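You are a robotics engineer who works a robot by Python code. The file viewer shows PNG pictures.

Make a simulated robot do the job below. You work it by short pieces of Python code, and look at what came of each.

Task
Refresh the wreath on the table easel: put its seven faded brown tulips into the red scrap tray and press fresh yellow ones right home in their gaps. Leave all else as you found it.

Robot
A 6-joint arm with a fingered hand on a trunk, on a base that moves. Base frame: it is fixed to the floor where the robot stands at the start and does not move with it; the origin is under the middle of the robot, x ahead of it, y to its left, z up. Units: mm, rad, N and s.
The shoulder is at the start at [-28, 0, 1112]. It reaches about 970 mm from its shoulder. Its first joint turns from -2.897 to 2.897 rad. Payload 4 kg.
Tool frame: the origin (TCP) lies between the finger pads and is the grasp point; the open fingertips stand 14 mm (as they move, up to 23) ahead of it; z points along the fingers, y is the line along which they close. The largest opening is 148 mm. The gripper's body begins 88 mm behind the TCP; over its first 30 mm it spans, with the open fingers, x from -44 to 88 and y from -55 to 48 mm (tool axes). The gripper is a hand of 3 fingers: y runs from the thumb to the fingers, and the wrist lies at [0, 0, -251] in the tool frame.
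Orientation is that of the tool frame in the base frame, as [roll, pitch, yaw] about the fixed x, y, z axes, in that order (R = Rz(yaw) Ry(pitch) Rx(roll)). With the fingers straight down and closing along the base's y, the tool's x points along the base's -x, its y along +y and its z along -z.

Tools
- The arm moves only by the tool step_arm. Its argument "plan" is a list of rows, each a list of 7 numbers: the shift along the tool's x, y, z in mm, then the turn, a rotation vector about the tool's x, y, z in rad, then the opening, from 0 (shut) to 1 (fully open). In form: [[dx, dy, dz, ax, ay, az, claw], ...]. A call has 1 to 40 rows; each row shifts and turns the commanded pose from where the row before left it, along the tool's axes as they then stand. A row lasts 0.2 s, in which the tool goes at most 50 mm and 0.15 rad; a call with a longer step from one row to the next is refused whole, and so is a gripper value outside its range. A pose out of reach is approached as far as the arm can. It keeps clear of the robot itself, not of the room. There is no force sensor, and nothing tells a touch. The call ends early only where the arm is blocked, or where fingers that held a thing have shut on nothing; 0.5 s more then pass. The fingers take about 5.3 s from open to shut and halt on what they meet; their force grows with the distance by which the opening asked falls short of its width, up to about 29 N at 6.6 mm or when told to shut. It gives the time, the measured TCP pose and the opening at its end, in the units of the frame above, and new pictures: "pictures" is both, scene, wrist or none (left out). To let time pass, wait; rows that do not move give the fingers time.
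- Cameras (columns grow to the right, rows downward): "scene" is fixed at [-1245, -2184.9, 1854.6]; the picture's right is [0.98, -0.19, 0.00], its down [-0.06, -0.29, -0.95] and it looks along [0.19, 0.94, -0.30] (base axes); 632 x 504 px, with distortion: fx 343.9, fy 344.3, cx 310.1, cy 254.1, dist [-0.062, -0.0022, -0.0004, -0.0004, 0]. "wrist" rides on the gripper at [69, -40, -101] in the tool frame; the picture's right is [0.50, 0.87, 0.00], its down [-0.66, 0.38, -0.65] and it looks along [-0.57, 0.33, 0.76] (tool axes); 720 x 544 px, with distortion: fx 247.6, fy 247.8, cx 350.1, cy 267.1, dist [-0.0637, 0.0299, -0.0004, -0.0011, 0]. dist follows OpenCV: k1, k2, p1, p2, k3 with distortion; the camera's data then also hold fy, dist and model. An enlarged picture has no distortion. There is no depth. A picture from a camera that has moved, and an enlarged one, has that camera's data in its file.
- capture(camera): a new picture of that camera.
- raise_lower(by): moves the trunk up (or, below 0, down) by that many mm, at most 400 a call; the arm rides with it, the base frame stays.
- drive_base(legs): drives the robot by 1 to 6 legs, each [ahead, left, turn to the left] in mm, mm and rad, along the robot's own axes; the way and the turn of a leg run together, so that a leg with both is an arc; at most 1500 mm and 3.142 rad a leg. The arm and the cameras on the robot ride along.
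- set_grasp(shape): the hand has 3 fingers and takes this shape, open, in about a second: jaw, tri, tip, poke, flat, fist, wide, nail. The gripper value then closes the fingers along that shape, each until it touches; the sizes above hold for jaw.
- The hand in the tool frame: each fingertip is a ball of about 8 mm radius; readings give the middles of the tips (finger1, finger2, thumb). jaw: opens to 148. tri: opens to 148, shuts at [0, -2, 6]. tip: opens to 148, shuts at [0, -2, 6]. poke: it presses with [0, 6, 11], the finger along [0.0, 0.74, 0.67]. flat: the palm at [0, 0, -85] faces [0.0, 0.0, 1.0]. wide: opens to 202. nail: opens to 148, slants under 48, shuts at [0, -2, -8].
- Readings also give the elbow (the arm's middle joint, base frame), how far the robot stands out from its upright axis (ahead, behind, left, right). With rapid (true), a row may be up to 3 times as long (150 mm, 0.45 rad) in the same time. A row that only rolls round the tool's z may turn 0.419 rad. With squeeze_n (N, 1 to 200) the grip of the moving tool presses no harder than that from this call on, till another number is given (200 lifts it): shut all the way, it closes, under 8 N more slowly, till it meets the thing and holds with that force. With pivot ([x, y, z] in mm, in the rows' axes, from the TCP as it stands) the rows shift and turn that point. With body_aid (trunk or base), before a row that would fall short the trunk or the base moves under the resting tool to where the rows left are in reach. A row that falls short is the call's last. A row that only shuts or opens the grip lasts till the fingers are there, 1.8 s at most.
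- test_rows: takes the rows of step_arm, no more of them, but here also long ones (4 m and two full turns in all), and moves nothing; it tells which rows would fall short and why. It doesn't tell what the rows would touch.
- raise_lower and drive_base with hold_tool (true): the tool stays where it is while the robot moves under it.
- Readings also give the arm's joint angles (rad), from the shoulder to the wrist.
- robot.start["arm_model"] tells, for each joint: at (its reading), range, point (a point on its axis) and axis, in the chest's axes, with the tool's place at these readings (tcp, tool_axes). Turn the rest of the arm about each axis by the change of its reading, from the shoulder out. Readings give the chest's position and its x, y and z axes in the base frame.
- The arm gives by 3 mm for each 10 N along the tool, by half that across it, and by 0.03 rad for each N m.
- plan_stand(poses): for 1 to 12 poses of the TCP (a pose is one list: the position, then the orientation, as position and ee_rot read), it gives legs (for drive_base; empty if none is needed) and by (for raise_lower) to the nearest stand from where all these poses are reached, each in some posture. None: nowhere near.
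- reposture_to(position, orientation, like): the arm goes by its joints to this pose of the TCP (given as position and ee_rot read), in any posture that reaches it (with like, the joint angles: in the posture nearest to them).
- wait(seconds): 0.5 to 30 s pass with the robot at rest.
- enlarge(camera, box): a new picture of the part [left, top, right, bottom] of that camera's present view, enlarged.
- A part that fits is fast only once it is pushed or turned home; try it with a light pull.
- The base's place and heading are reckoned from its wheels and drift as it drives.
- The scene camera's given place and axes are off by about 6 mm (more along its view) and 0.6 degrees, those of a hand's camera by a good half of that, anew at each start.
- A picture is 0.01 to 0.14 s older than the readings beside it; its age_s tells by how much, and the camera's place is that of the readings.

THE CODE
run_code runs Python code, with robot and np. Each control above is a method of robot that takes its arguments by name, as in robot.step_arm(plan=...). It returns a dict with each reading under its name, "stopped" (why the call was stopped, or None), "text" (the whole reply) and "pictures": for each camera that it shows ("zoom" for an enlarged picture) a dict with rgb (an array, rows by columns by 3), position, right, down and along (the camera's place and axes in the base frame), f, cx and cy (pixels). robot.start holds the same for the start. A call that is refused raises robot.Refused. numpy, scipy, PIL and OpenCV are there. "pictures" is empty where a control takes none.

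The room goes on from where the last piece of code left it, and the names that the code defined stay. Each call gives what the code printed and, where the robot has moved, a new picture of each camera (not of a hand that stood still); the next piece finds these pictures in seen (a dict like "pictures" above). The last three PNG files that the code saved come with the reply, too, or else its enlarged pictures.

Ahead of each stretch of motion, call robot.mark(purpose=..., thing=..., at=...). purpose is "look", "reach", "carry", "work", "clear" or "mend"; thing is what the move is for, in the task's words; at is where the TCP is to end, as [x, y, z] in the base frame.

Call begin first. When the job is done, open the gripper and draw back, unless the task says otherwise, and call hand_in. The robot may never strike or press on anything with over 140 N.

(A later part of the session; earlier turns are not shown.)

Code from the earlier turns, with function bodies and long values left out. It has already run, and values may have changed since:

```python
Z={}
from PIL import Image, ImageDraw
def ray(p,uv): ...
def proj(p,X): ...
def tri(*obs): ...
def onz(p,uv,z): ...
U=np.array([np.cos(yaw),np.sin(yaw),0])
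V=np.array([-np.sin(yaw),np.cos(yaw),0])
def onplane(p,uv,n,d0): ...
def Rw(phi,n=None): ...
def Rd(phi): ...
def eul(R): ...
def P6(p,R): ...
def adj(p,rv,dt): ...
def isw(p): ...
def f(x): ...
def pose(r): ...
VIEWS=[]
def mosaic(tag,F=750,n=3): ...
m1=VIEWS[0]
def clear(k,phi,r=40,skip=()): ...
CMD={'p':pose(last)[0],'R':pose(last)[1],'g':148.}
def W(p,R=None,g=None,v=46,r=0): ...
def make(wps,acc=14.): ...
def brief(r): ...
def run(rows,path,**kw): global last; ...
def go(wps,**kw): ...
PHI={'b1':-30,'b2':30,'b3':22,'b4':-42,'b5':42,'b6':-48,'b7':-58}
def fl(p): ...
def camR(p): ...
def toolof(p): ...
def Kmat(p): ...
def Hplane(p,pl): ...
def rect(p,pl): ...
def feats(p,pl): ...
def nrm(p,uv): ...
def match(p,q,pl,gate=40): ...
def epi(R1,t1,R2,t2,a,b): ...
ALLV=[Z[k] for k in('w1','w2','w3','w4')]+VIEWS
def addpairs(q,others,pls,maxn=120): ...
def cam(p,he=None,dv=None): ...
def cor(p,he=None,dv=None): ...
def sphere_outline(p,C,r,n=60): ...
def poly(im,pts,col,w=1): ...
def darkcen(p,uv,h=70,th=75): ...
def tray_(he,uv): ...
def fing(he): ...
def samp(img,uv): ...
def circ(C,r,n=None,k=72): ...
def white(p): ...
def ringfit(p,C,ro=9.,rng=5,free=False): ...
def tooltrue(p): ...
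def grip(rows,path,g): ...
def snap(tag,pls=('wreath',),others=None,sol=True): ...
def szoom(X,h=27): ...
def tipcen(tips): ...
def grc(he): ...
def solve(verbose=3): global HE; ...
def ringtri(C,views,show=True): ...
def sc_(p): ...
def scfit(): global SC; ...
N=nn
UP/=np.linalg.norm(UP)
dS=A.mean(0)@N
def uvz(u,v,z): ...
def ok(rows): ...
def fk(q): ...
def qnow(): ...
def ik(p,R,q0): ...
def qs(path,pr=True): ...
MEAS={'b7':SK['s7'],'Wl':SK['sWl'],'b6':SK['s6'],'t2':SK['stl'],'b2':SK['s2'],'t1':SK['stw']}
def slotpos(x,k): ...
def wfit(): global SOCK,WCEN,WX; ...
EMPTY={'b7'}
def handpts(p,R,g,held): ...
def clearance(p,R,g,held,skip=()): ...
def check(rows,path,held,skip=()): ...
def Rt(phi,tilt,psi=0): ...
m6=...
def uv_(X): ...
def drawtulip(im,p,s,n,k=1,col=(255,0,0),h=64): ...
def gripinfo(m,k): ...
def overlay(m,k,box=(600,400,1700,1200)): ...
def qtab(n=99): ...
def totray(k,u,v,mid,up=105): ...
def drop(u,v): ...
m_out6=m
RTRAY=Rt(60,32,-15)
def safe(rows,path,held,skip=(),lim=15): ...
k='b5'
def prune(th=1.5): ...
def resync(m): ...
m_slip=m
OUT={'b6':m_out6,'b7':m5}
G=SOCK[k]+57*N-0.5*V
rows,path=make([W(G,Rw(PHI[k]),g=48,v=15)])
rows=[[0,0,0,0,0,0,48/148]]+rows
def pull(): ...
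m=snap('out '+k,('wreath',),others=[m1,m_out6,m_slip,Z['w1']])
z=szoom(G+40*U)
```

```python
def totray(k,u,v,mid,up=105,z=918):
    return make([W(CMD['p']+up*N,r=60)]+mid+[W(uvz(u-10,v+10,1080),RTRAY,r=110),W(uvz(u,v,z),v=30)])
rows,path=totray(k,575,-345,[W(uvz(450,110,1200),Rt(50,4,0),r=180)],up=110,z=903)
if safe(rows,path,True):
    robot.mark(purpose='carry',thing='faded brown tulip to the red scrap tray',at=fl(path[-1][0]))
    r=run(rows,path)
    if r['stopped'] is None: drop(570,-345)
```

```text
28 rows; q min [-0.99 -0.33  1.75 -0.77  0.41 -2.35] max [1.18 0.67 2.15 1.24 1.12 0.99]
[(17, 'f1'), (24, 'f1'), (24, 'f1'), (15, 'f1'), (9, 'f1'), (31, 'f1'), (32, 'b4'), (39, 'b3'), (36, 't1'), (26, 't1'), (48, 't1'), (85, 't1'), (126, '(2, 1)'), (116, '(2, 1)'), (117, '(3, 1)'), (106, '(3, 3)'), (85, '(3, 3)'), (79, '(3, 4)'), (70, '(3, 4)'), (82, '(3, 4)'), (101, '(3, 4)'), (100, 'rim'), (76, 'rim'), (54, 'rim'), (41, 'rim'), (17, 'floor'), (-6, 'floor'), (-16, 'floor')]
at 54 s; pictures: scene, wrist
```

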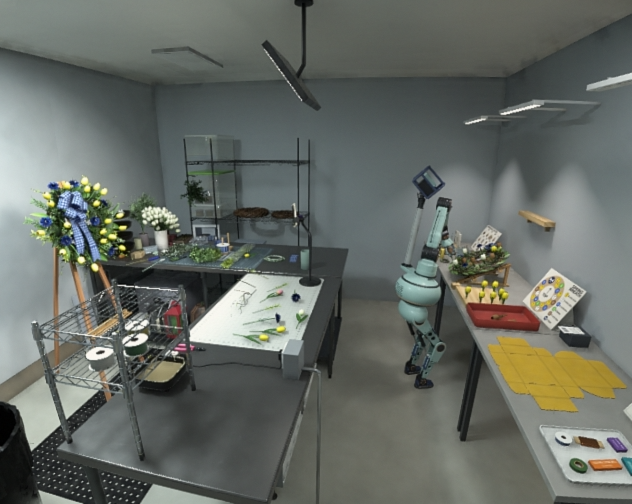

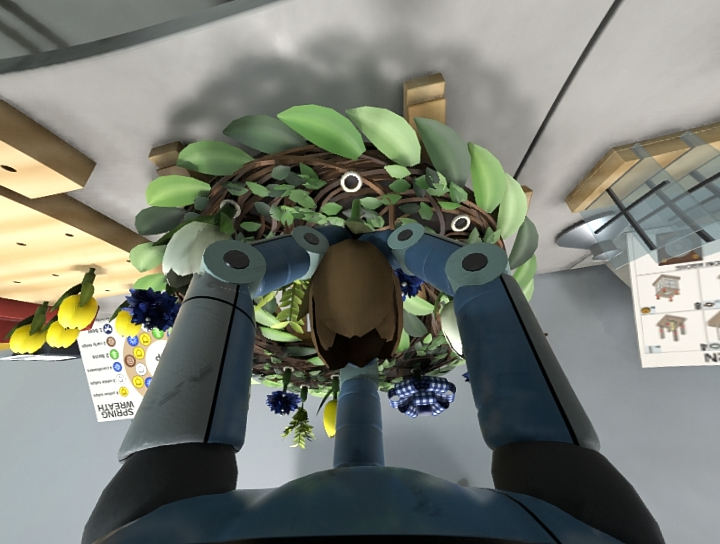

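```python
rows,path=totray(k,575,-345,[W(uvz(470,110,1200),Rt(50,3,0),r=180)],up=112,z=903)
if safe(rows,path,True,lim=0):
    robot.mark(purpose='carry',thing='faded brown tulip to the red scrap tray',at=fl(path[-1][0]))
    r=run(rows,path)
    if r['stopped'] is None: drop(570,-345)
```

```text
28 rows; q min [-0.99 -0.3   1.75 -0.77  0.41 -2.35] max [1.18 0.67 2.15 1.24 1.14 0.99]
[(17, 'f1'), (24, 'f1'), (25, 'f1'), (16, 'f1'), (8, 'f1'), (29, 'f1'), (31, 'b4'), (33, 'b3'), (30, 't1'), (17, 't1'), (40, 't1'), (80, 't1'), (123, 't1'), (119, '(2, 1)'), (114, '(3, 1)'), (107, '(3, 3)'), (86, '(3, 3)'), (81, '(3, 4)'), (71, '(3, 4)'), (83, '(3, 4)'), (101, '(3, 4)'), (100, 'rim'), (76, 'rim'), (54, 'rim'), (41, 'rim'), (17, 'floor'), (-6, 'floor'), (-16, 'floor')]
t 59.7 stopped None pos [ 413.4 -526.2  901.3] err(tool) [ 2.4 -0.1  0.9] [ 0.001  0.001 -0.001] w 16.9 tips [[6.4, 3.5, 1.1], [-4.4, 4.3, 0.9], [0.0, -11.2, 2.8]] q [1.152, 0.668, 0.0, 1.759, 1.237, 0.407, -2.349] chest [65.4, 24.9, 1116.7]
t 62.3 stopped None pos [ 405.7 -520.4  967. ] err(tool) [1.6 0.6 0.8] [ 0.003  0.001 -0.004] w 55.0 tips [[31.8, 17.6, 5.5], [-31.1, 17.9, 6.2], [0.4, -35.8, 6.4]] q [1.18, 0.538, 0.0, 1.775, 1.016, 0.473, -2.126] chest [65.5, 24.9, 1116.7]
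at 62 s; pictures: scene, wrist, s.png
```

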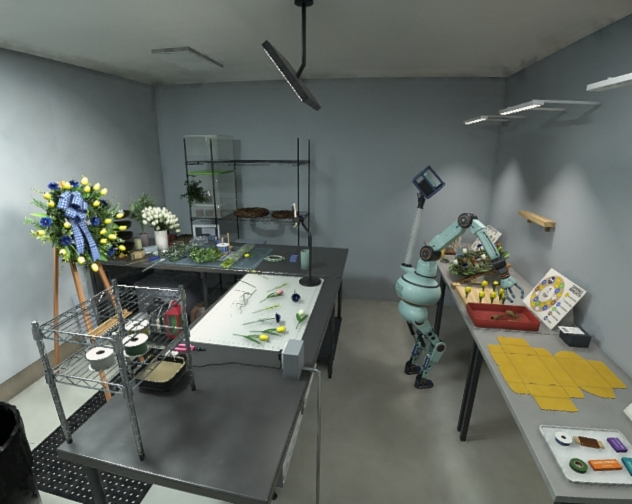

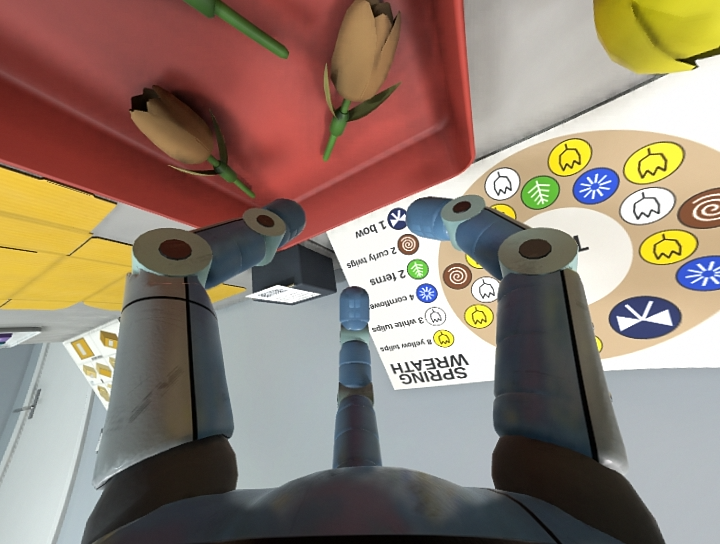

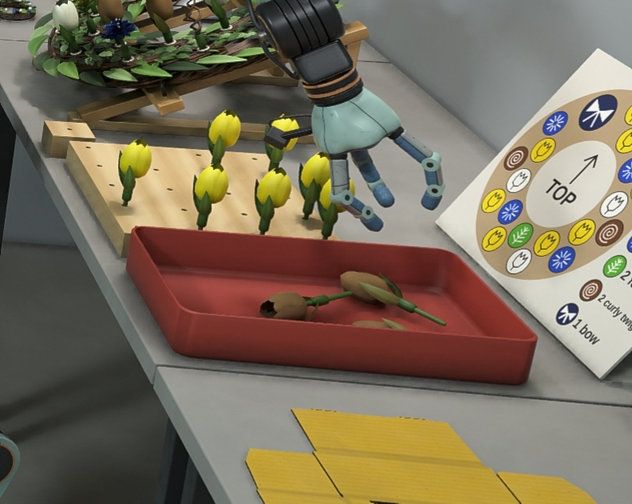

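```python
k='b4';PHI['b4']=78;G=SOCK[k]+64*N
rows,path=make([W(uvz(530,-260,1080),Rt(62,22,-15),g=48,r=110),W(uvz(440,110,1125),Rt(72,4,0),r=150),W(G+90*N,Rw(PHI[k]),r=45),W(G+40*N,v=28),W(G,v=16)])
robot.mark(purpose='reach',thing='faded brown tulip',at=fl(G))
if safe(rows,path,False,skip=(k,),lim=-8):
    run(*grip(rows,path,0))
    m=snap('grip '+k,('wreath','board'),others=[m1,m_slip,OUT['b5'],Z['w1']]);prune();gripinfo(m,k);overlay(m,k,(400,100,1900,1100))
```

```text
22 rows; q min [-0.6  -0.3   1.78 -0.87  0.48 -2.07] max [1.18 0.52 2.39 0.97 0.95 1.41]
[(60, '(3, 4)'), (62, '(3, 4)'), (70, '(3, 4)'), (83, '(3, 4)'), (103, '(2, 4)'), (112, '(2, 4)'), (128, '(2, 4)'), (143, '(3, 3)'), (137, '(2, 1)'), (136, 't1'), (101, 't1'), (70, 't1'), (46, 't1'), (42, 't1'), (40, 't1'), (55, 't1'), (53, 'b3'), (35, 'f1'), (18, 'f1'), (10, 'f1'), (4, 'f1'), (3, 'f1')]
t 68.9 stopped None pos [470.7 139.1 993.9] err(tool) [0.5 0.3 1.4] [-0.001  0.001  0.001] w 29.6 tips [[19.6, 10.5, 4.7], [-19.7, 12.5, 6.4], [0.3, -21.2, 5.6]] q [-0.525, -0.005, 0.0, 2.391, -0.881, 0.513, 1.421] chest [65.8, 24.9, 1116.7]
HE [5.704 2.783 2.897] [-5.084 -0.263  8.137] sd [0.842 1.141 1.276] [0.29  0.221 1.522]
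12 regrip b5 [ 0.4 -0.3 -1. ] [0.4 0.6 0.1]
13 out b5 [-0.5 -0.7  0.7] [-0.   0.2  0.7]
14 grip b4 [ 0.5  0.3 -0. ] [-0.9  0.   0.3]
pairs [(1, 14, 23, 0.3), (11, 14, 120, 0.27), (13, 14, 115, 0.29), (0, 14, 44, 0.4)]
cam-derived minus cmd (tool) [0.276 0.573 2.488] [-2.256  0.601 -0.342]
tipcen [-0.581  1.062 22.279] rel socket (UP,V,N) [ 1.012 -0.457 56.421] socket in tool [-0.189  0.015 62.12 ]
at 69 s; pictures: scene, wrist, m.png
```

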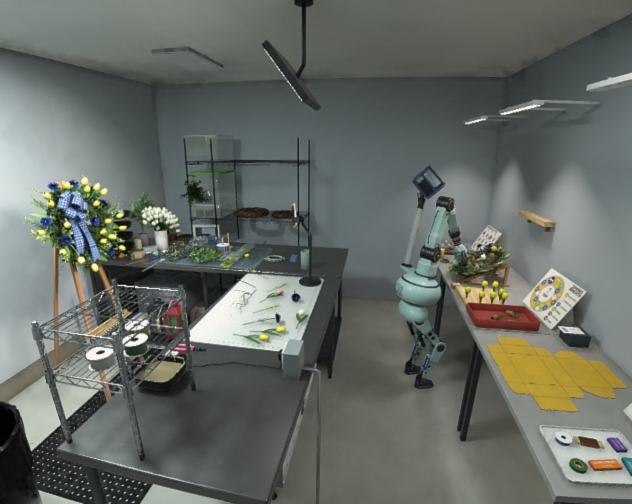

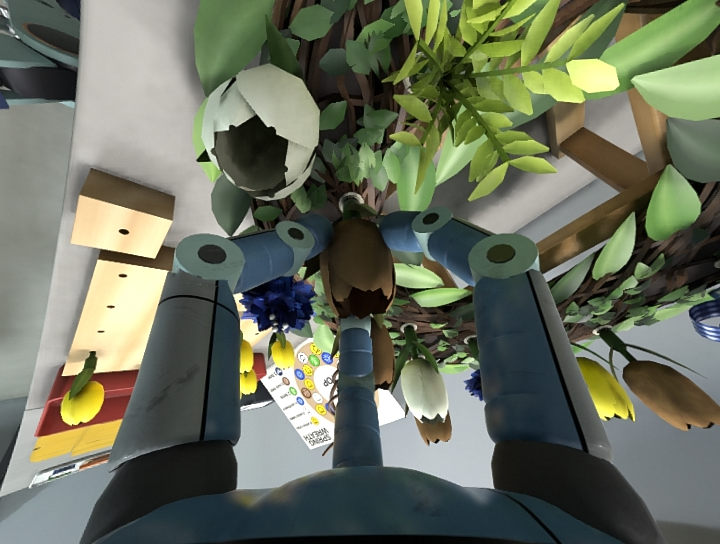

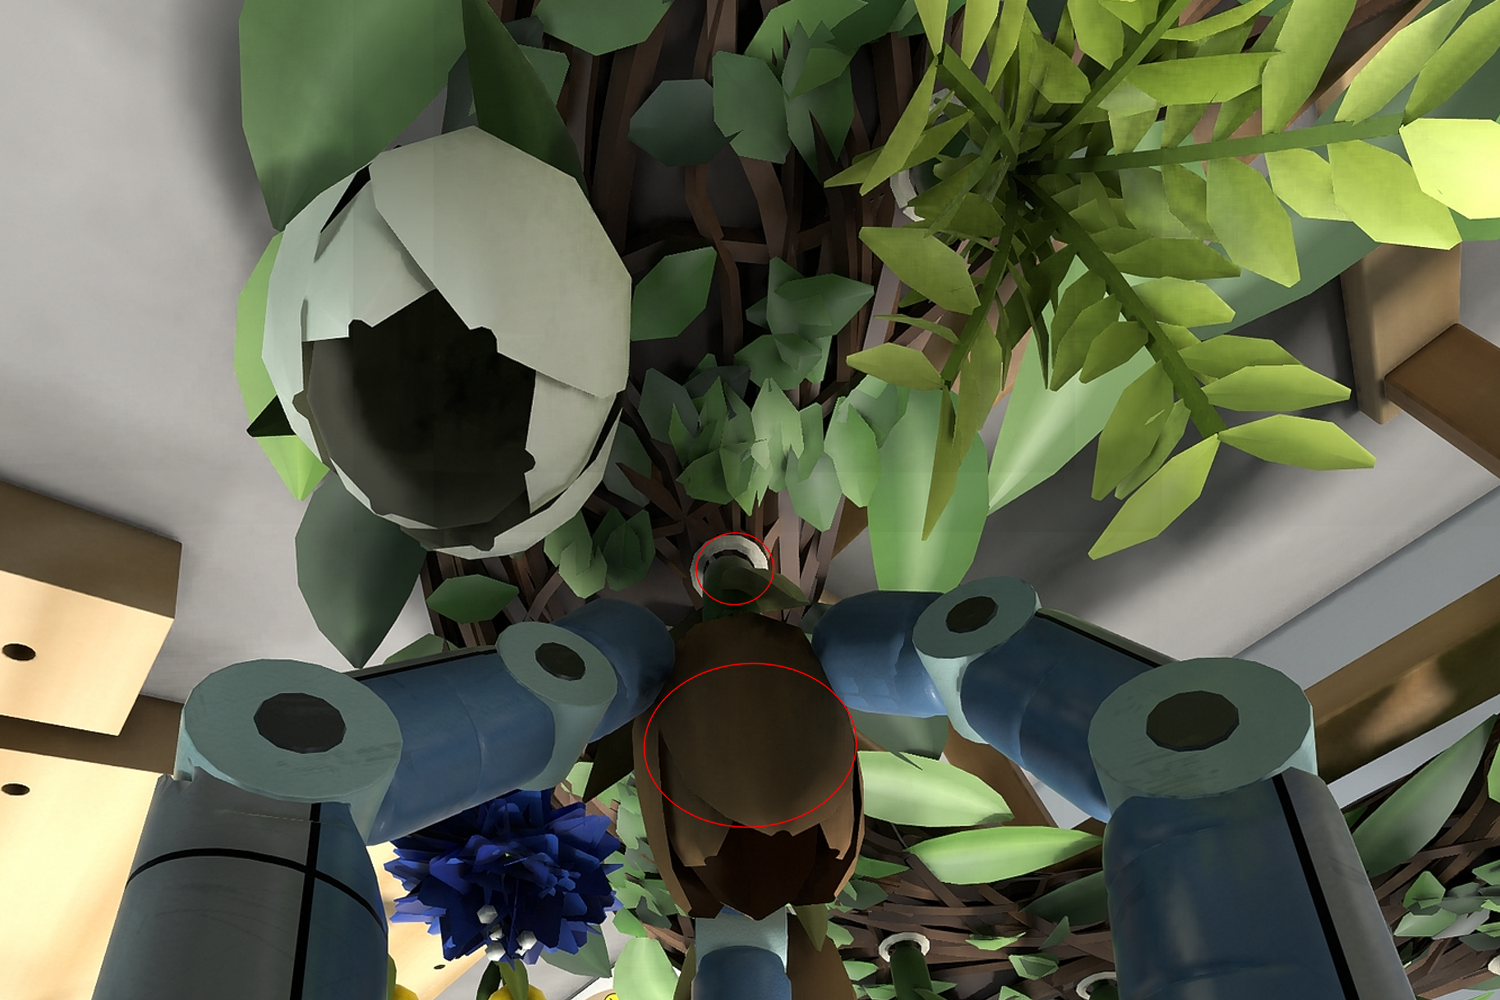

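```python
def pull():
    robot.mark(purpose='work',thing='faded brown tulip',at=fl(CMD['p']+44*N))
    r=go([W(CMD['p']+12*N,v=4),W(CMD['p']+44*N,v=12)]);print(tipcen(r['fingertips']));return r['stopped'] is None
if pull():
    EMPTY.add(k)
    m=snap('out '+k,('wreath','board'),others=[m1,m_slip,OUT['b5'],VIEWS[-1],Z['w1'],Z['w4']]);prune();OUT[k]=m;overlay(m,k,(400,100,1900,1100))
    rows,path=totray(k,440,-440,[W(uvz(450,100,1190),Rt(72,3,0),r=120)],up=112)
    print(safe(rows,path,True))
```

```text
t 70.8 stopped None pos [ 452.1  145.3 1036.1] err(tool) [ 0.  -0.5 -1.1] [-0.002  0.001  0.   ] w 30.6 tips [[19.6, 10.5, 4.7], [-21.1, 12.6, 5.4], [0.3, -21.2, 5.6]] q [-0.592, -0.127, 0.0, 2.375, -0.738, 0.642, 1.302] chest [65.5, 24.9, 1116.7]
[-1.27   1.481 22.735]
HE [6.004 2.817 3.358] [-5.037 -0.284  7.931] sd [0.728 1.068 1.136] [0.258 0.203 1.49 ]
13 out b5 [-0.4 -1.   0.7] [-0.   0.1  0.7]
14 grip b4 [ 0.5  0.1 -0.2] [-1.  -0.   0.2]
15 out b4 [0.1 0.2 0.7] [ 0.3  0.3 -0.1]
pairs [(1, 15, 51, 0.35), (1, 15, 21, 0.32), (11, 15, 86, 0.4), (13, 15, 77, 0.41), (13, 15, 15, 0.39), (14, 15, 120, 0.43), (14, 15, 58, 0.33), (0, 15, 94, 0.22), (0, 15, 26, 0.32), (0, 15, 39, 0.29), (0, 15, 29, 0.49)]
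cam-derived minus cmd (tool) [-0.399 -0.875 -1.852] [-3.49   1.089  0.83 ]
26 rows; q min [-0.69 -0.4   1.76 -0.71  0.6  -2.54] max [1.5  0.68 2.37 1.16 1.16 1.28]
[(30, 'f1'), (36, 'c1'), (38, 'c1'), (44, 'c1'), (39, 'b3'), (35, 't1'), (30, 't1'), (55, 't1'), (94, 't1'), (124, '(2, 1)'), (113, '(2, 1)'), (117, '(2, 1)'), (125, '(3, 3)'), (99, '(2, 4)'), (79, '(2, 4)'), (79, '(2, 4)'), (97, '(2, 4)'), (128, '(2, 4)'), (161, '(2, 4)'), (125, 'rim'), (96, 'rim'), (69, 'rim'), (49, 'rim'), (32, 'floor'), (8, 'floor'), (-1, 'floor')]
would fall short: row 11, 12, 13, 14, 15, 16, 17, 18, 19, 20, 21, 22, 23, 24 (row 11: the arm would meet the robot's body; short by 37.0 mm and 0.035 rad; another posture of the arm reaches the last pose; with body_aid the robot looks for a place from which the rows are in reach)
fingertips at the last pose, as now bent (base frame): [[264.0, -550.0, 910.0], [267.0, -587.0, 924.0], [236.0, -573.0, 905.0]]
False
at 71 s; pictures: scene, wrist, m.png
```

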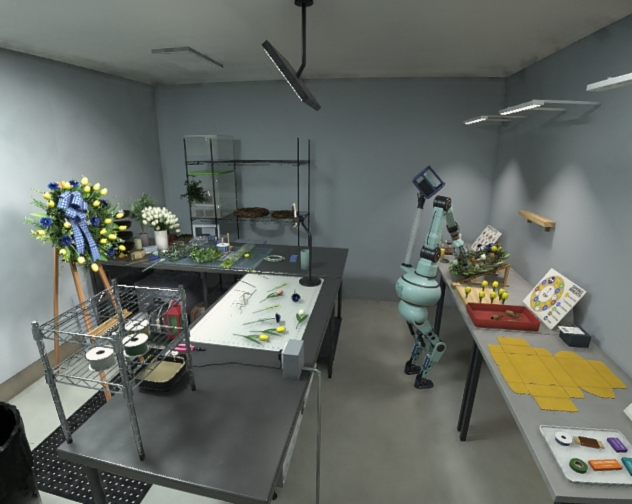

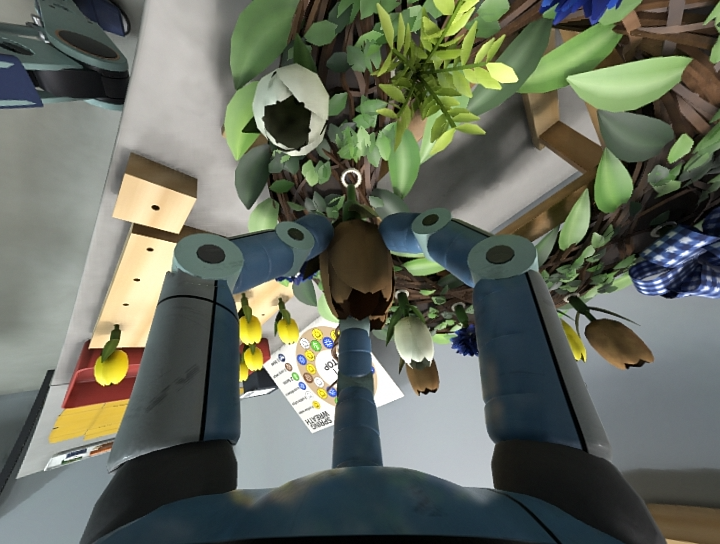

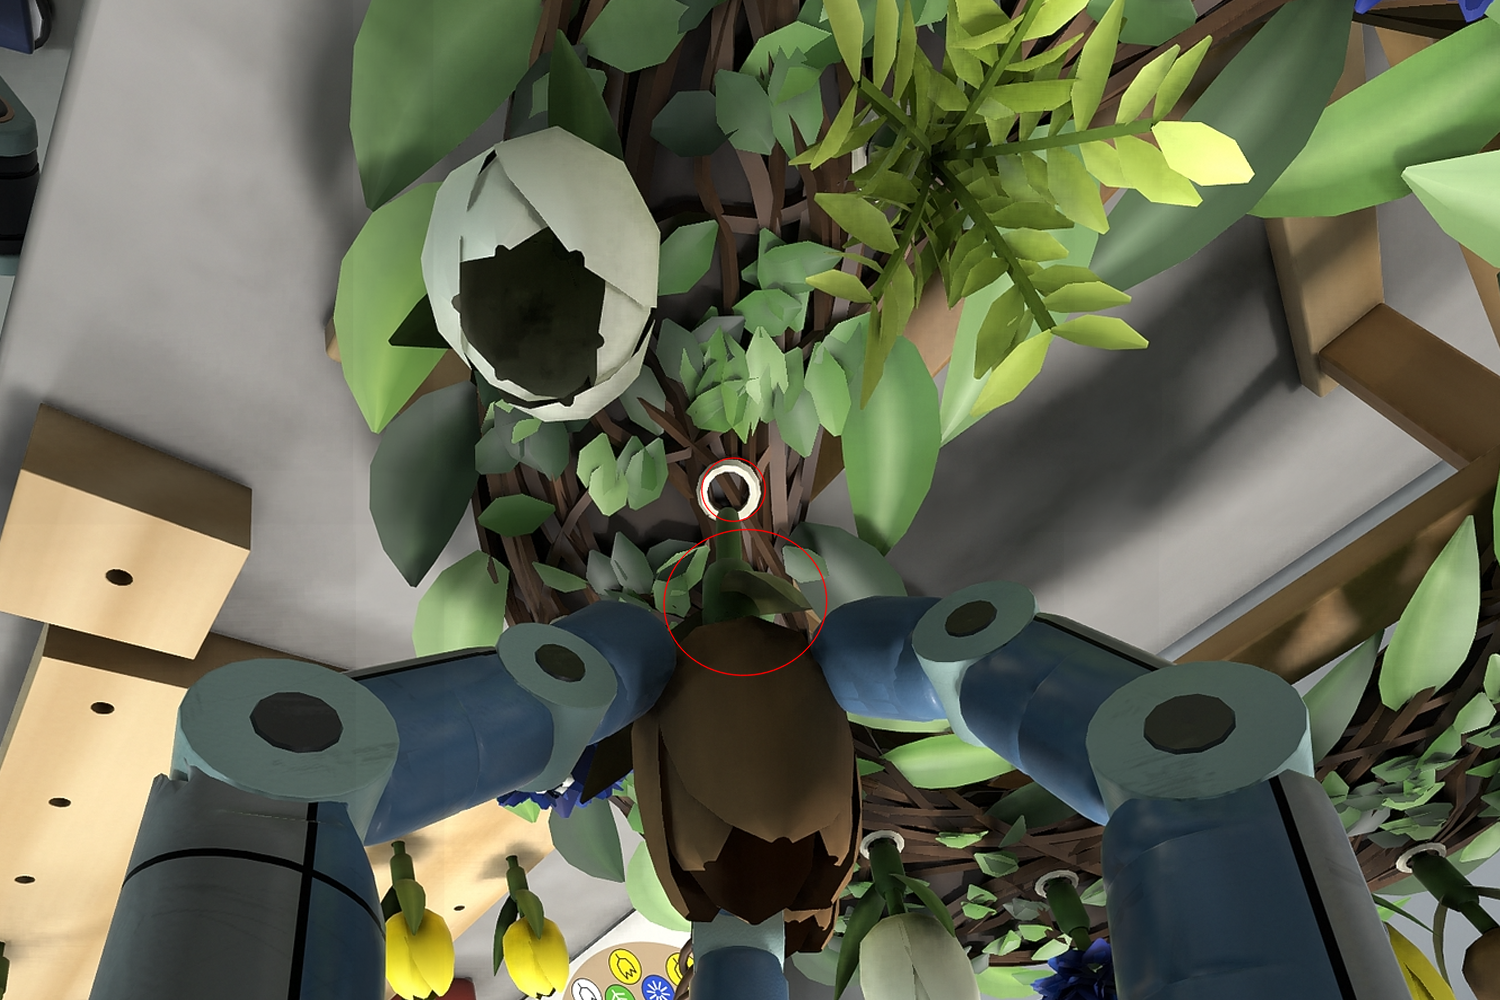

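```python
rows,path=totray(k,440,-435,[W(uvz(465,105,1200),Rt(72,2,0),r=120),W(uvz(480,-170,1140),Rt(66,12,-10),r=140)],up=112)
if safe(rows,path,True):
    robot.mark(purpose='carry',thing='faded brown tulip to the red scrap tray',at=fl(path[-1][0]))
    r=run(rows,path)
    if r['stopped'] is None: drop(440,-435)
```

```text
27 rows; q min [-0.68 -0.39  1.77 -0.71  0.59 -2.55] max [1.5  0.68 2.37 1.18 1.22 1.28]
[(29, 'f1'), (36, 'c1'), (38, 'c1'), (45, 'c1'), (38, 'b3'), (37, 't1'), (24, 't1'), (41, 't1'), (75, 't1'), (115, 't1'), (124, '(2, 1)'), (119, '(2, 1)'), (126, '(2, 1)'), (111, '(3, 3)'), (97, '(2, 4)'), (81, '(2, 4)'), (84, '(2, 4)'), (103, '(2, 4)'), (133, '(2, 4)'), (158, 'rim'), (123, 'rim'), (95, 'rim'), (70, 'rim'), (52, 'rim'), (30, 'floor'), (8, 'floor'), (-1, 'floor')]
t 76.7 stopped None pos [ 255.6 -562.2  916.8] err(tool) [1.9 0.5 0.8] [-0.001  0.004 -0.001] w 30.2 tips [[19.6, 10.5, 4.7], [-19.4, 12.4, 5.9], [0.3, -21.2, 5.6]] q [1.47, 0.675, 0.0, 1.782, 1.176, 0.592, -2.553] chest [65.4, 24.8, 1116.7]
t 79.0 stopped None pos [ 250.  -557.8  965.5] err(tool) [ 2.2 -1.9  1.1] [0.    0.003 0.001] w 57.4 tips [[30.5, 17.8, 5.7], [-30.8, 18.2, 4.8], [0.5, -36.0, 6.1]] q [1.494, 0.578, 0.0, 1.785, 1.051, 0.646, -2.419] chest [65.5, 24.8, 1116.7]
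at 79 s; pictures: scene, wrist, s.png
```

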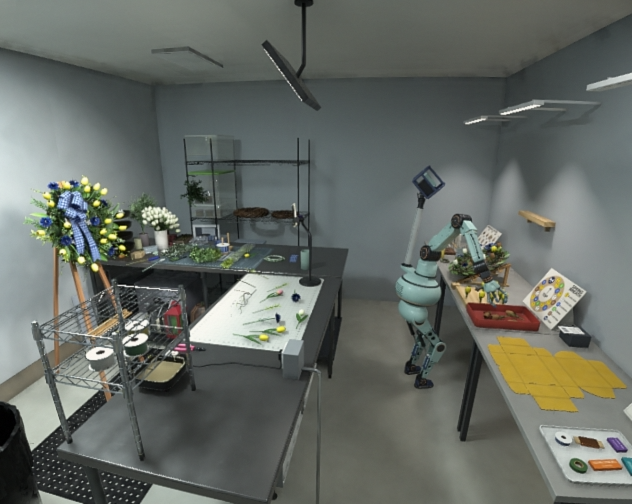

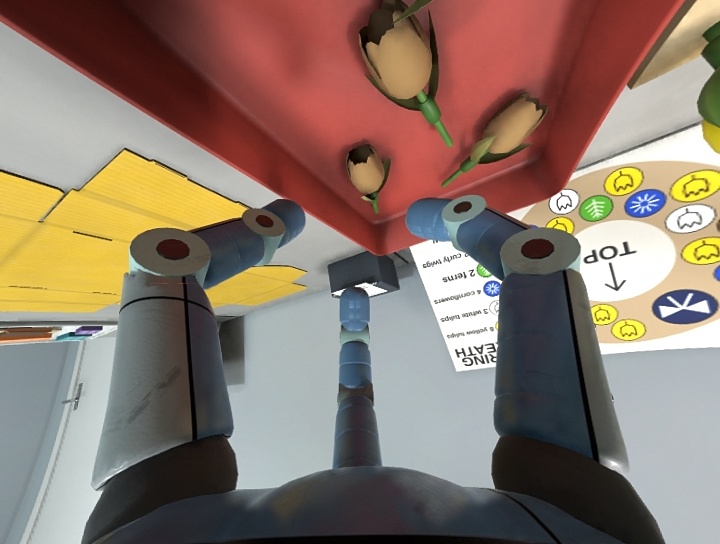

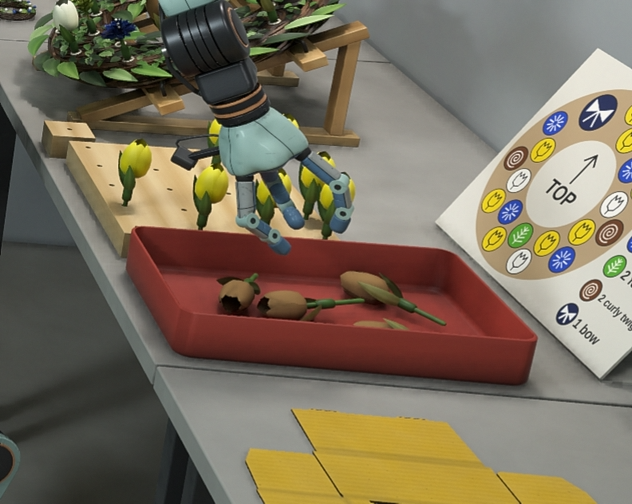

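```python
def visible(p,C):
    q=cor(p);d=C-q['position']
    if d@q['along']<40: return False
    uv=proj(q,C);h,w=p['rgb'].shape[:2];return 70<uv[0]<w-70 and 60<uv[1]<h-60
def remeasure(ks,views):
    global N,UP,dS
    for k in ks:
        obs=[]
        for p in views:
            if visible(p,SOCK[k]):
                r=ringfit(p,SOCK[k],ro=8.8,rng=2.1)
                if r[2]>60 and np.linalg.norm(r[0]-SOCK[k])<3: obs.append((cor(p),r[1]))
        if len(obs)>=3:
            D=np.array([ray(*o)[1] for o in obs])
            X,e=tri(*obs);print(k,(X-SOCK[k]).round(1),e,round(np.degrees(np.arccos((D@D.T).min()))))
            if (D@D.T).min()<.97 and max(e)<1.2: MEAS[k]=X
    A=np.array(list(MEAS.values()));nn=np.linalg.svd(A-A.mean(0))[2][2];nn*=np.sign(nn[2]);N=nn;UP=np.cross(V,N);UP/=np.linalg.norm(UP);dS=A.mean(0)@N
    print(N,np.degrees(np.arccos(nn[2])),np.degrees(np.arctan2(-nn[1],-nn[0])));wfit()
remeasure(['b7','b6','b5','b4','b3','b2','Wl','t1','t2','Wr','Wf','c2'],[v for v in ALLV if v is not m6])
k='b3';G=SOCK[k]+65*N
rows,path=make([W(uvz(460,-280,1070),Rt(55,18,-15),g=48,r=110),W(uvz(475,110,1150),Rt(35,6,0),r=150),W(G+90*N,Rw(PHI[k]),r=45),W(G+40*N,v=28),W(G,v=16)])
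robot.mark(purpose='reach',thing='faded brown tulip',at=fl(G))
if safe(rows,path,False,skip=(k,),lim=-8):
    run(*grip(rows,path,0))
    m=snap('grip '+k,('wreath',),others=[m1,OUT['b4'],Z['w3']]);prune();gripinfo(m,k);overlay(m,k,(400,100,1900,1100))
```

```text
b7 [-0.8 -0.3 -0.1] [0.1, 0.1, 0.1, 0.1, 0.2, 0.2, 0.3, 0.3, 0.5] 60
b6 [-1.  -0.2 -0.6] [0.2, 0.1, 0.0, 0.1, 0.3, 0.1, 0.4, 0.5, 0.3, 0.3, 0.1] 71
b5 [-1.2 -0.4  0.2] [0.1, 0.0, 0.1, 0.1, 0.2, 0.2, 0.5, 0.3] 70
Wl [-0.8 -0.4 -0.4] [0.2, 0.0, 0.3, 0.0, 0.0, 0.3, 0.3, 0.2, 0.1, 0.4] 75
t1 [-1.7 -0.3  1.3] [0.3, 0.2, 0.1] 14
t2 [-0.6 -0.2 -0.6] [0.0, 0.0, 0.0] 17
Wr [-1.3 -0.7  0.7] [0.1, 0.1, 0.1, 0.1] 46
Wf [-0.1 -2.8 -1.6] [0.1, 0.0, 0.1] 6
c2 [-1.  -0.3  0.2] [0.1, 0.2, 0.1, 0.2] 11
[-0.38   0.143  0.914] 23.939099314074216 -20.703351961011002
[876.595 374.788 187.742 140.184   0.001] [ 0.1  0.4 -0.2  0.1  0.1 -0.1  0.1 -0.1  0.1 -0.5 -0.1  0.4 -0.3 -0.3 -0.1 -0.6 -0.1  0.7  0.3 -0.1 -0.2  0.8  0.3 -0.5]
22 rows; q min [-0.33 -0.28  1.79 -0.66  0.47 -2.38] max [1.48 0.55 2.35 1.02 1.   0.01]
[(87, 'rim'), (110, 'rim'), (113, '(2, 4)'), (100, '(2, 4)'), (94, '(2, 4)'), (100, '(2, 4)'), (115, '(2, 4)'), (126, '(2, 4)'), (148, '(2, 4)'), (146, '(2, 1)'), (152, '(2, 1)'), (123, 't1'), (94, 't1'), (66, 't1'), (51, 't1'), (47, 't1'), (45, 't1'), (36, 't1'), (25, 't1'), (19, 'Wr'), (12, 'Wr'), (8, 'Wr')]
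t 84.8 stopped None pos [ 502.3   71.8 1020.5] err(tool) [-0.1  1.6  0.2] [0.004 0.    0.005] w 39.5 tips [[19.1, 10.1, 3.5], [-19.8, 7.8, 3.6], [-0.3, -23.4, 2.8]] q [-0.284, -0.068, 0.0, 2.342, -0.661, 0.473, 0.01] chest [65.7, 24.7, 1116.7]
HE [5.967 3.076 3.055] [-5.068 -0.313  7.829] sd [0.716 1.03  1.083] [0.255 0.199 1.484]
14 grip b4 [ 0.5  0.1 -0.2] [-0.9 -0.   0.1]
15 out b4 [0.2 0.3 0.7] [ 0.4  0.3 -0.1]
16 grip b3 [-0.1 -0.4 -0.1] [-0.7 -0.2  0.3]
pairs [(1, 16, 21, 0.84), (15, 16, 74, 0.22), (0, 16, 20, 0.22)]
cam-derived minus cmd (tool) [-0.261  2.276  0.717] [2.844 1.424 2.486]
tipcen [ 0.259 -1.357 22.05 ] rel socket (UP,V,N) [-0.084  0.318 59.062] socket in tool [-0.048 -1.576 64.762]
at 85 s; pictures: scene, wrist, m.png
```

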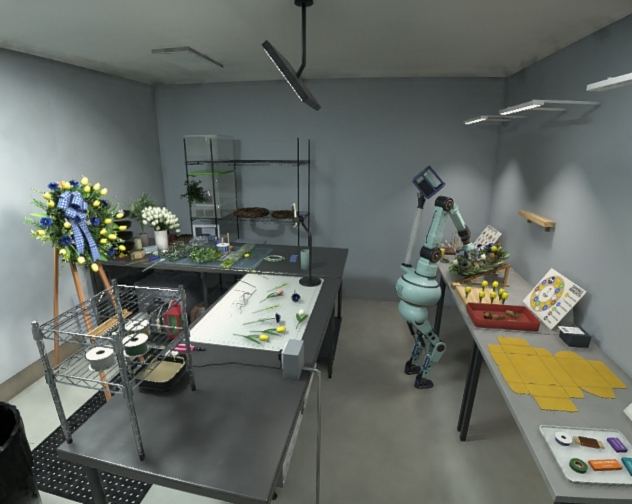

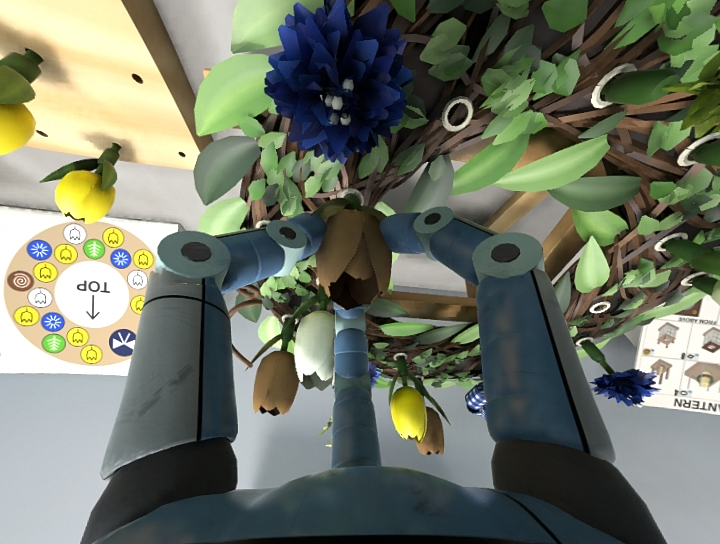

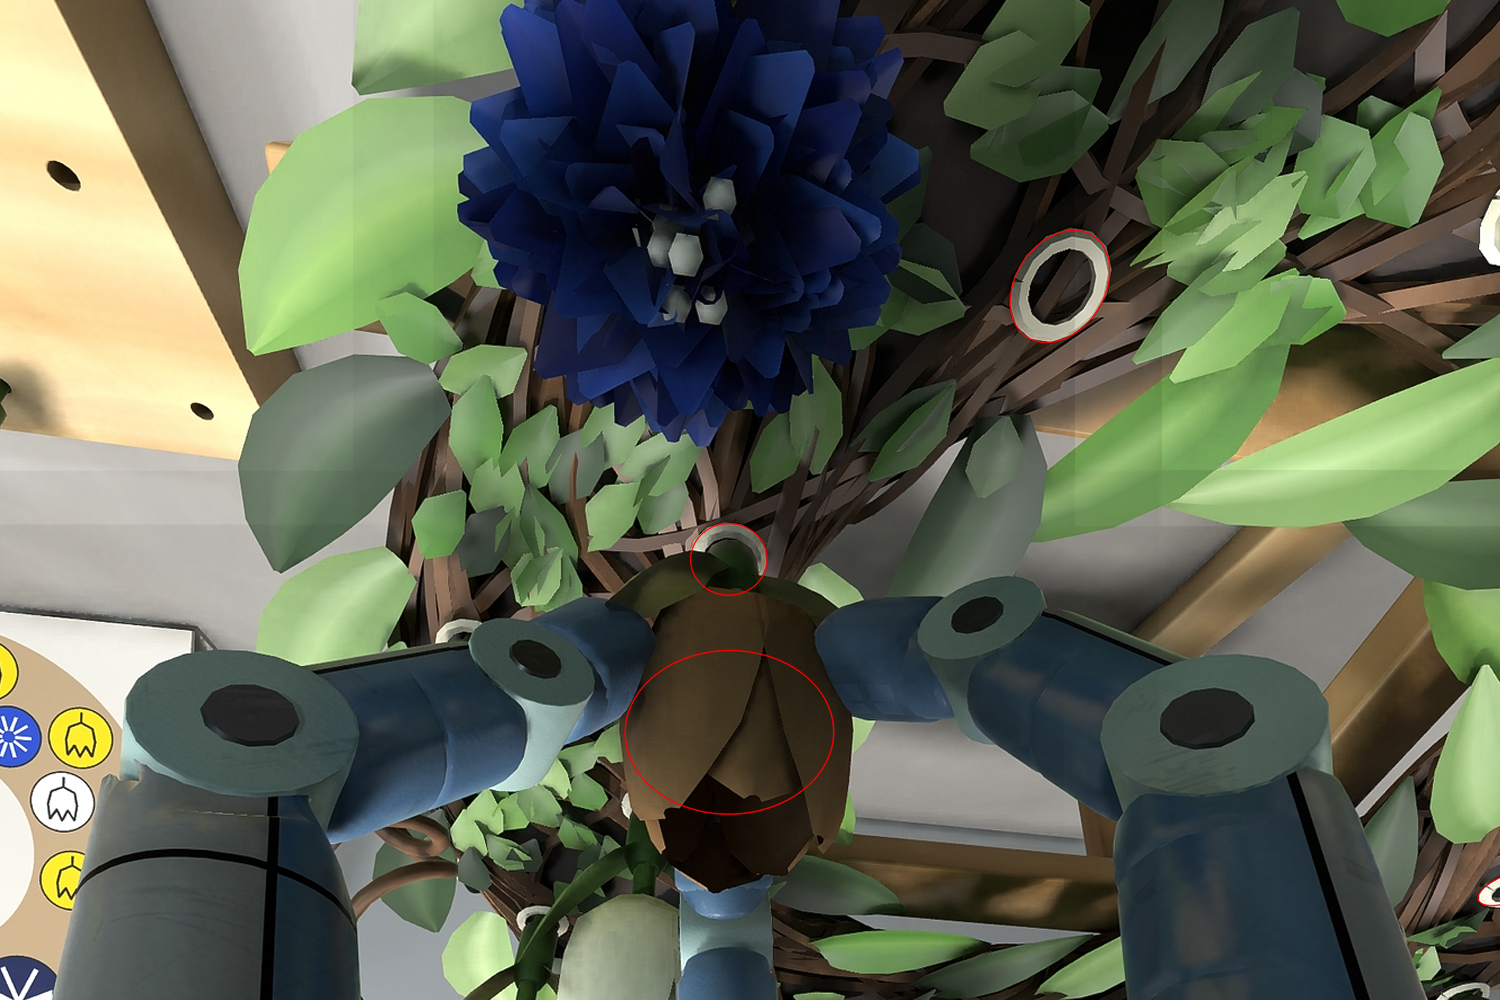

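```python
robot.mark(purpose='work',thing='faded brown tulip',at=fl(CMD['p']+44*N))
r=go([W(CMD['p']+14*N,v=3.5)]);print(tipcen(r['fingertips']))
def wz(box=(280,150,430,330)):
    z=robot.enlarge(camera='wrist',box=list(box))['pictures']['zoom'];return z
z=wz();Image.fromarray(z['rgb']).save('m.png')
```

```text
t 86.2 stopped None pos [ 497.8   72.3 1030.4] err(tool) [-0.5  0.5  3.3] [0.    0.002 0.003] w 39.2 tips [[18.9, 10.8, 4.2], [-19.8, 7.8, 3.6], [0.8, -24.6, 3.5]] q [-0.293, -0.099, 0.0, 2.346, -0.632, 0.499, -0.017] chest [66.1, 23.9, 1117.3]
[ 0.433 -2.085 22.518]
at 86 s; pictures: scene, wrist, m.png
```

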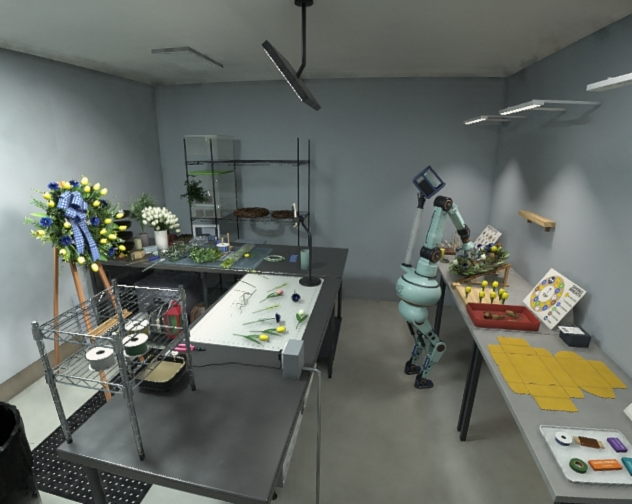

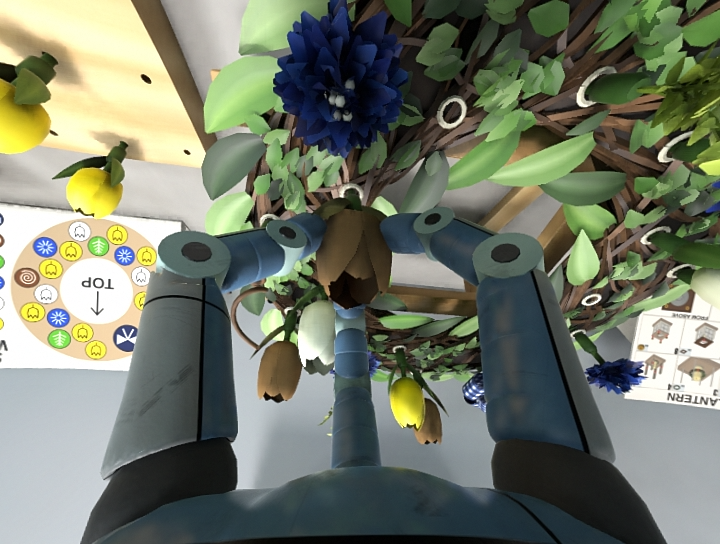

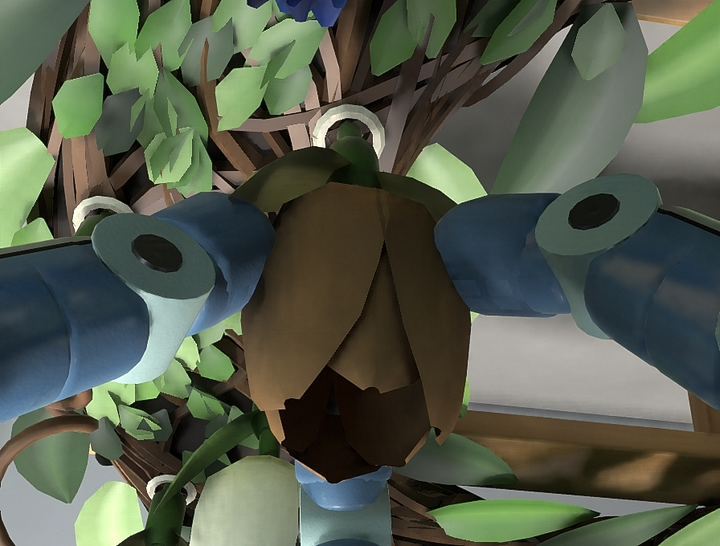

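```python
r=go([W(CMD['p']+12*N,v=5),W(CMD['p']+31*N,v=10)]);print(tipcen(r['fingertips']))
if r['stopped'] is None:
    EMPTY.add(k)
    m=snap('out '+k,('wreath','board'),others=[m1,OUT['b4'],VIEWS[-1],Z['w3'],Z['w4']]);prune();OUT[k]=m;overlay(m,k,(400,100,1900,1100))
    rows,path=totray(k,450,-335,[W(uvz(480,100,1215),Rt(35,5,0),r=100),W(uvz(490,-130,1150),Rt(50,14,-10),r=120)],up=112)
    print(safe(rows,path,True))
```

```text
t 88.1 stopped None pos [ 484.5   76.6 1060.7] err(tool) [-0.4 -0.3  1. ] [ 0.002 -0.003  0.003] w 39.3 tips [[20.1, 10.3, 4.3], [-18.9, 7.5, 3.0], [0.8, -24.6, 3.5]] q [-0.328, -0.183, 0.0, 2.33, -0.562, 0.597, -0.075] chest [65.3, 25.6, 1117.6]
[ 1.393 -2.141 22.467]
HE [6.154 2.444 3.748] [-5.003 -0.251  8.006] sd [0.694 0.977 1.026] [0.252 0.192 1.464]
15 out b4 [0.1 0.4 0.7] [ 0.2  0.3 -0.2]
16 grip b3 [ 0.1 -0.5 -0.5] [-1.1 -0.4  0. ]
17 out b3 [ 0.5 -0.4 -0.2] [1.5 0.7 0.7]
pairs [(1, 17, 42, 0.32), (15, 17, 94, 0.37), (16, 17, 120, 0.31), (16, 17, 120, 0.24), (0, 17, 60, 0.18), (0, 17, 88, 0.26)]
cam-derived minus cmd (tool) [ 1.206 -1.453  0.653] [ 2.406 -0.921  3.163]
23 rows; q min [-0.4  -0.39  1.85 -0.54  0.49 -2.78] max [ 1.38  0.52  2.32  1.47  1.21 -0.1 ]
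[(31, 't1'), (37, 'c1'), (38, 't1'), (30, 't1'), (21, 't1'), (38, 't1'), (71, 't1'), (109, 't1'), (142, '(2, 1)'), (130, '(2, 1)'), (131, '(2, 1)'), (113, '(3, 3)'), (98, '(3, 3)'), (83, '(2, 4)'), (75, '(2, 4)'), (81, '(2, 4)'), (90, '(2, 4)'), (93, 'rim'), (82, 'rim'), (61, 'floor'), (32, 'floor'), (8, 'floor'), (-1, 'floor')]
True
at 88 s; pictures: scene, wrist, m.png
```

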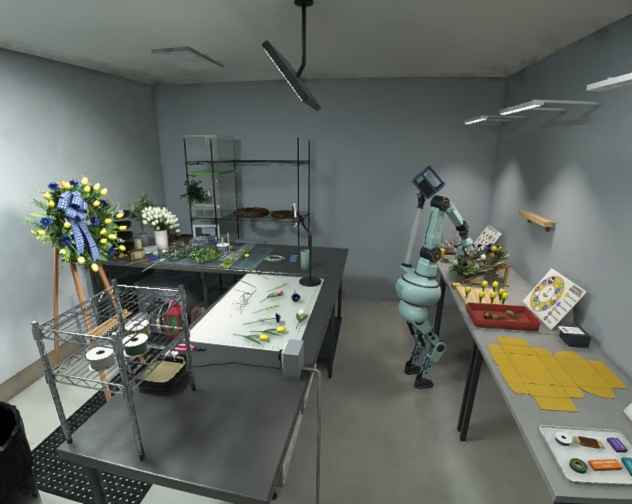

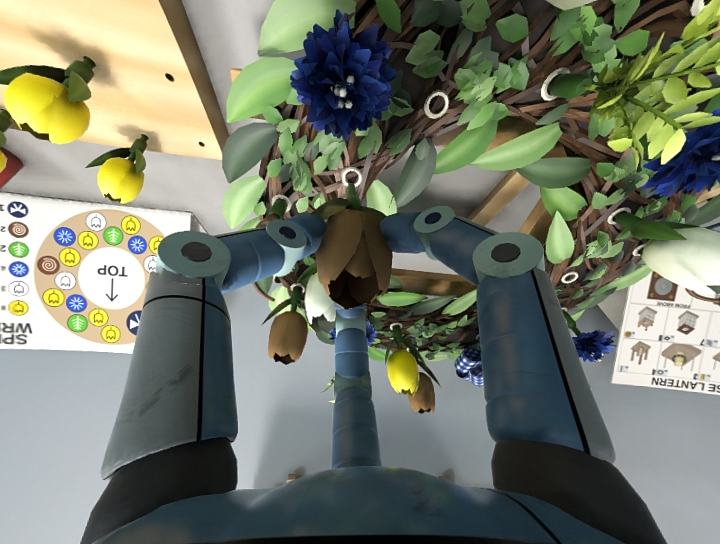

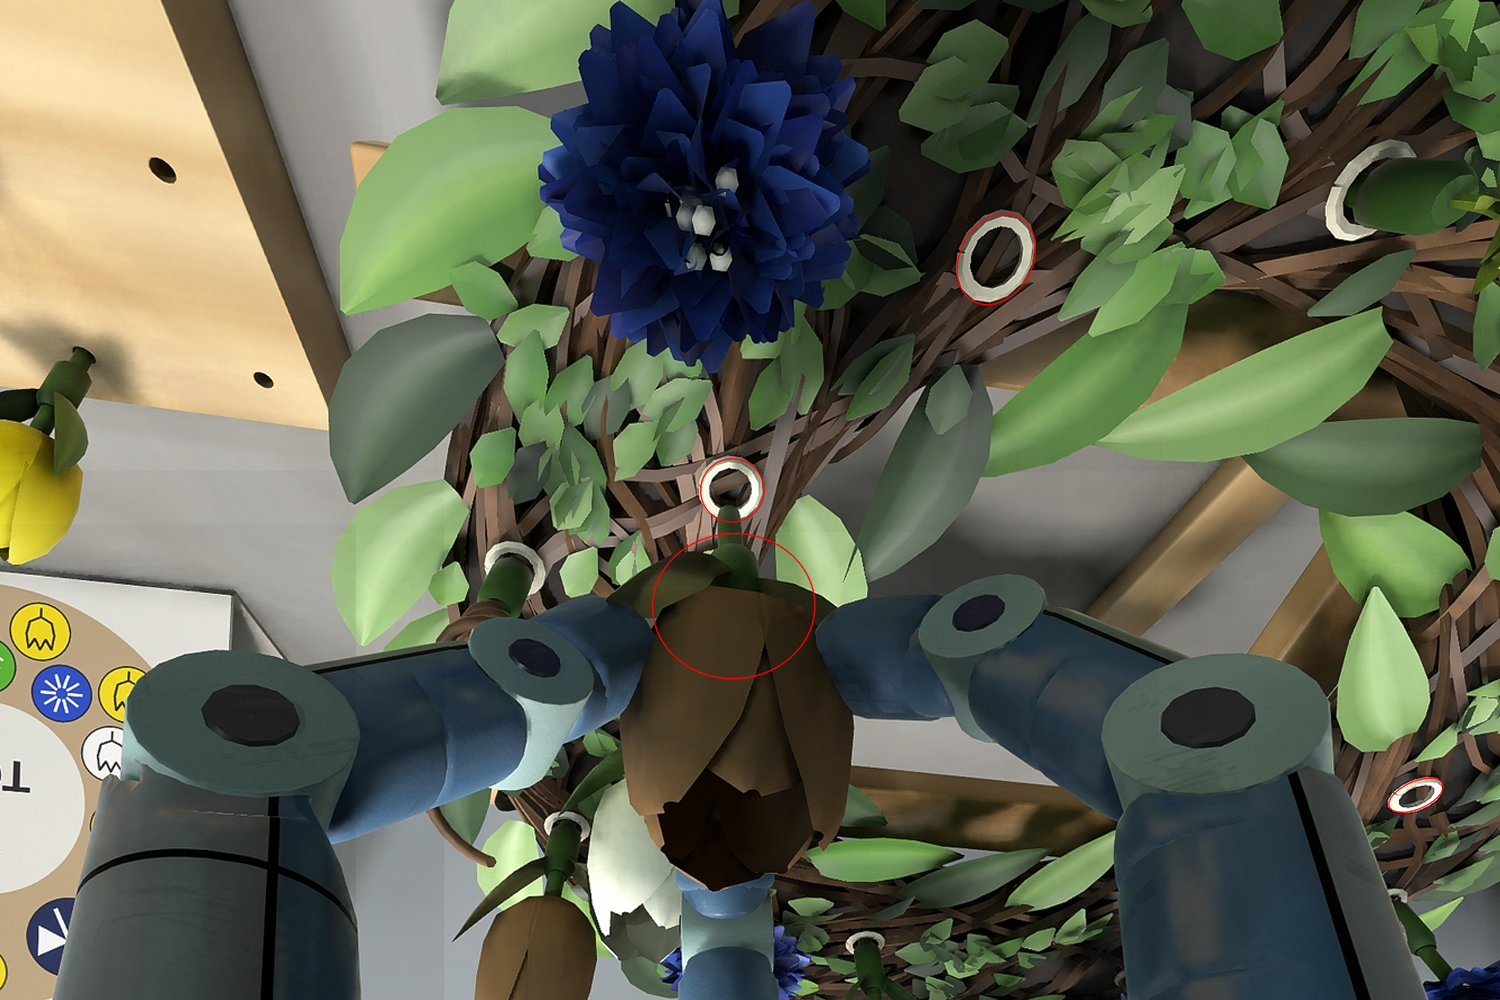

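```python
z=szoom(uvz(480,-380,900),45)
print([uv_(onz(sc_(z),uv,848)) for uv in[(236,297),(285,305),(362,288),(372,328)]])
rows,path=totray(k,425,-445,[W(uvz(480,100,1220),Rt(35,5,0),r=100),W(uvz(485,-150,1150),Rt(50,14,-10),r=120)],up=112)
if safe(rows,path,True):
    robot.mark(purpose='carry',thing='faded brown tulip to the red scrap tray',at=fl(path[-1][0]))
    r=run(rows,path)
    if r['stopped'] is None: drop(425,-445)
```

```text
[array([ 392. , -382.1,  848. ]), array([ 443.4, -393.8,  848. ]), array([ 551.3, -330.1,  848. ]), array([ 523.9, -437.4,  848. ])]
26 rows; q min [-0.4  -0.39  1.76 -0.54  0.61 -2.57] max [ 1.53  0.69  2.32  1.16  1.22 -0.1 ]
[(31, 't1'), (36, 'c1'), (39, 't1'), (32, 't1'), (23, 't1'), (36, 't1'), (65, 't1'), (101, 't1'), (139, 't1'), (137, '(2, 1)'), (133, '(2, 1)'), (128, '(3, 3)'), (110, '(3, 3)'), (98, '(2, 4)'), (86, '(2, 4)'), (92, '(2, 4)'), (113, '(2, 4)'), (143, '(2, 4)'), (151, 'rim'), (117, 'rim'), (88, 'rim'), (62, 'rim'), (43, 'rim'), (30, 'floor'), (8, 'floor'), (-1, 'floor')]
t 93.7 stopped None pos [ 238.8 -566.7  916.2] err(tool) [1.6 0.8 1.8] [ 0.003  0.    -0.003] w 39.2 tips [[20.1, 10.3, 4.3], [-18.9, 7.5, 3.0], [0.8, -24.6, 3.5]] q [1.503, 0.684, 0.0, 1.773, 1.168, 0.606, -2.576] chest [65.3, 25.5, 1117.6]
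t 95.8 stopped None pos [ 234.6 -561.8  967.2] err(tool) [1.5 0.7 0.6] [ 0.004 -0.    -0.001] w 55.3 tips [[31.1, 18.4, 5.9], [-30.7, 17.8, 6.2], [0.1, -34.9, 6.2]] q [1.524, 0.583, 0.0, 1.78, 1.047, 0.658, -2.443] chest [65.3, 25.5, 1117.6]
at 96 s; pictures: scene, wrist, s.png
```

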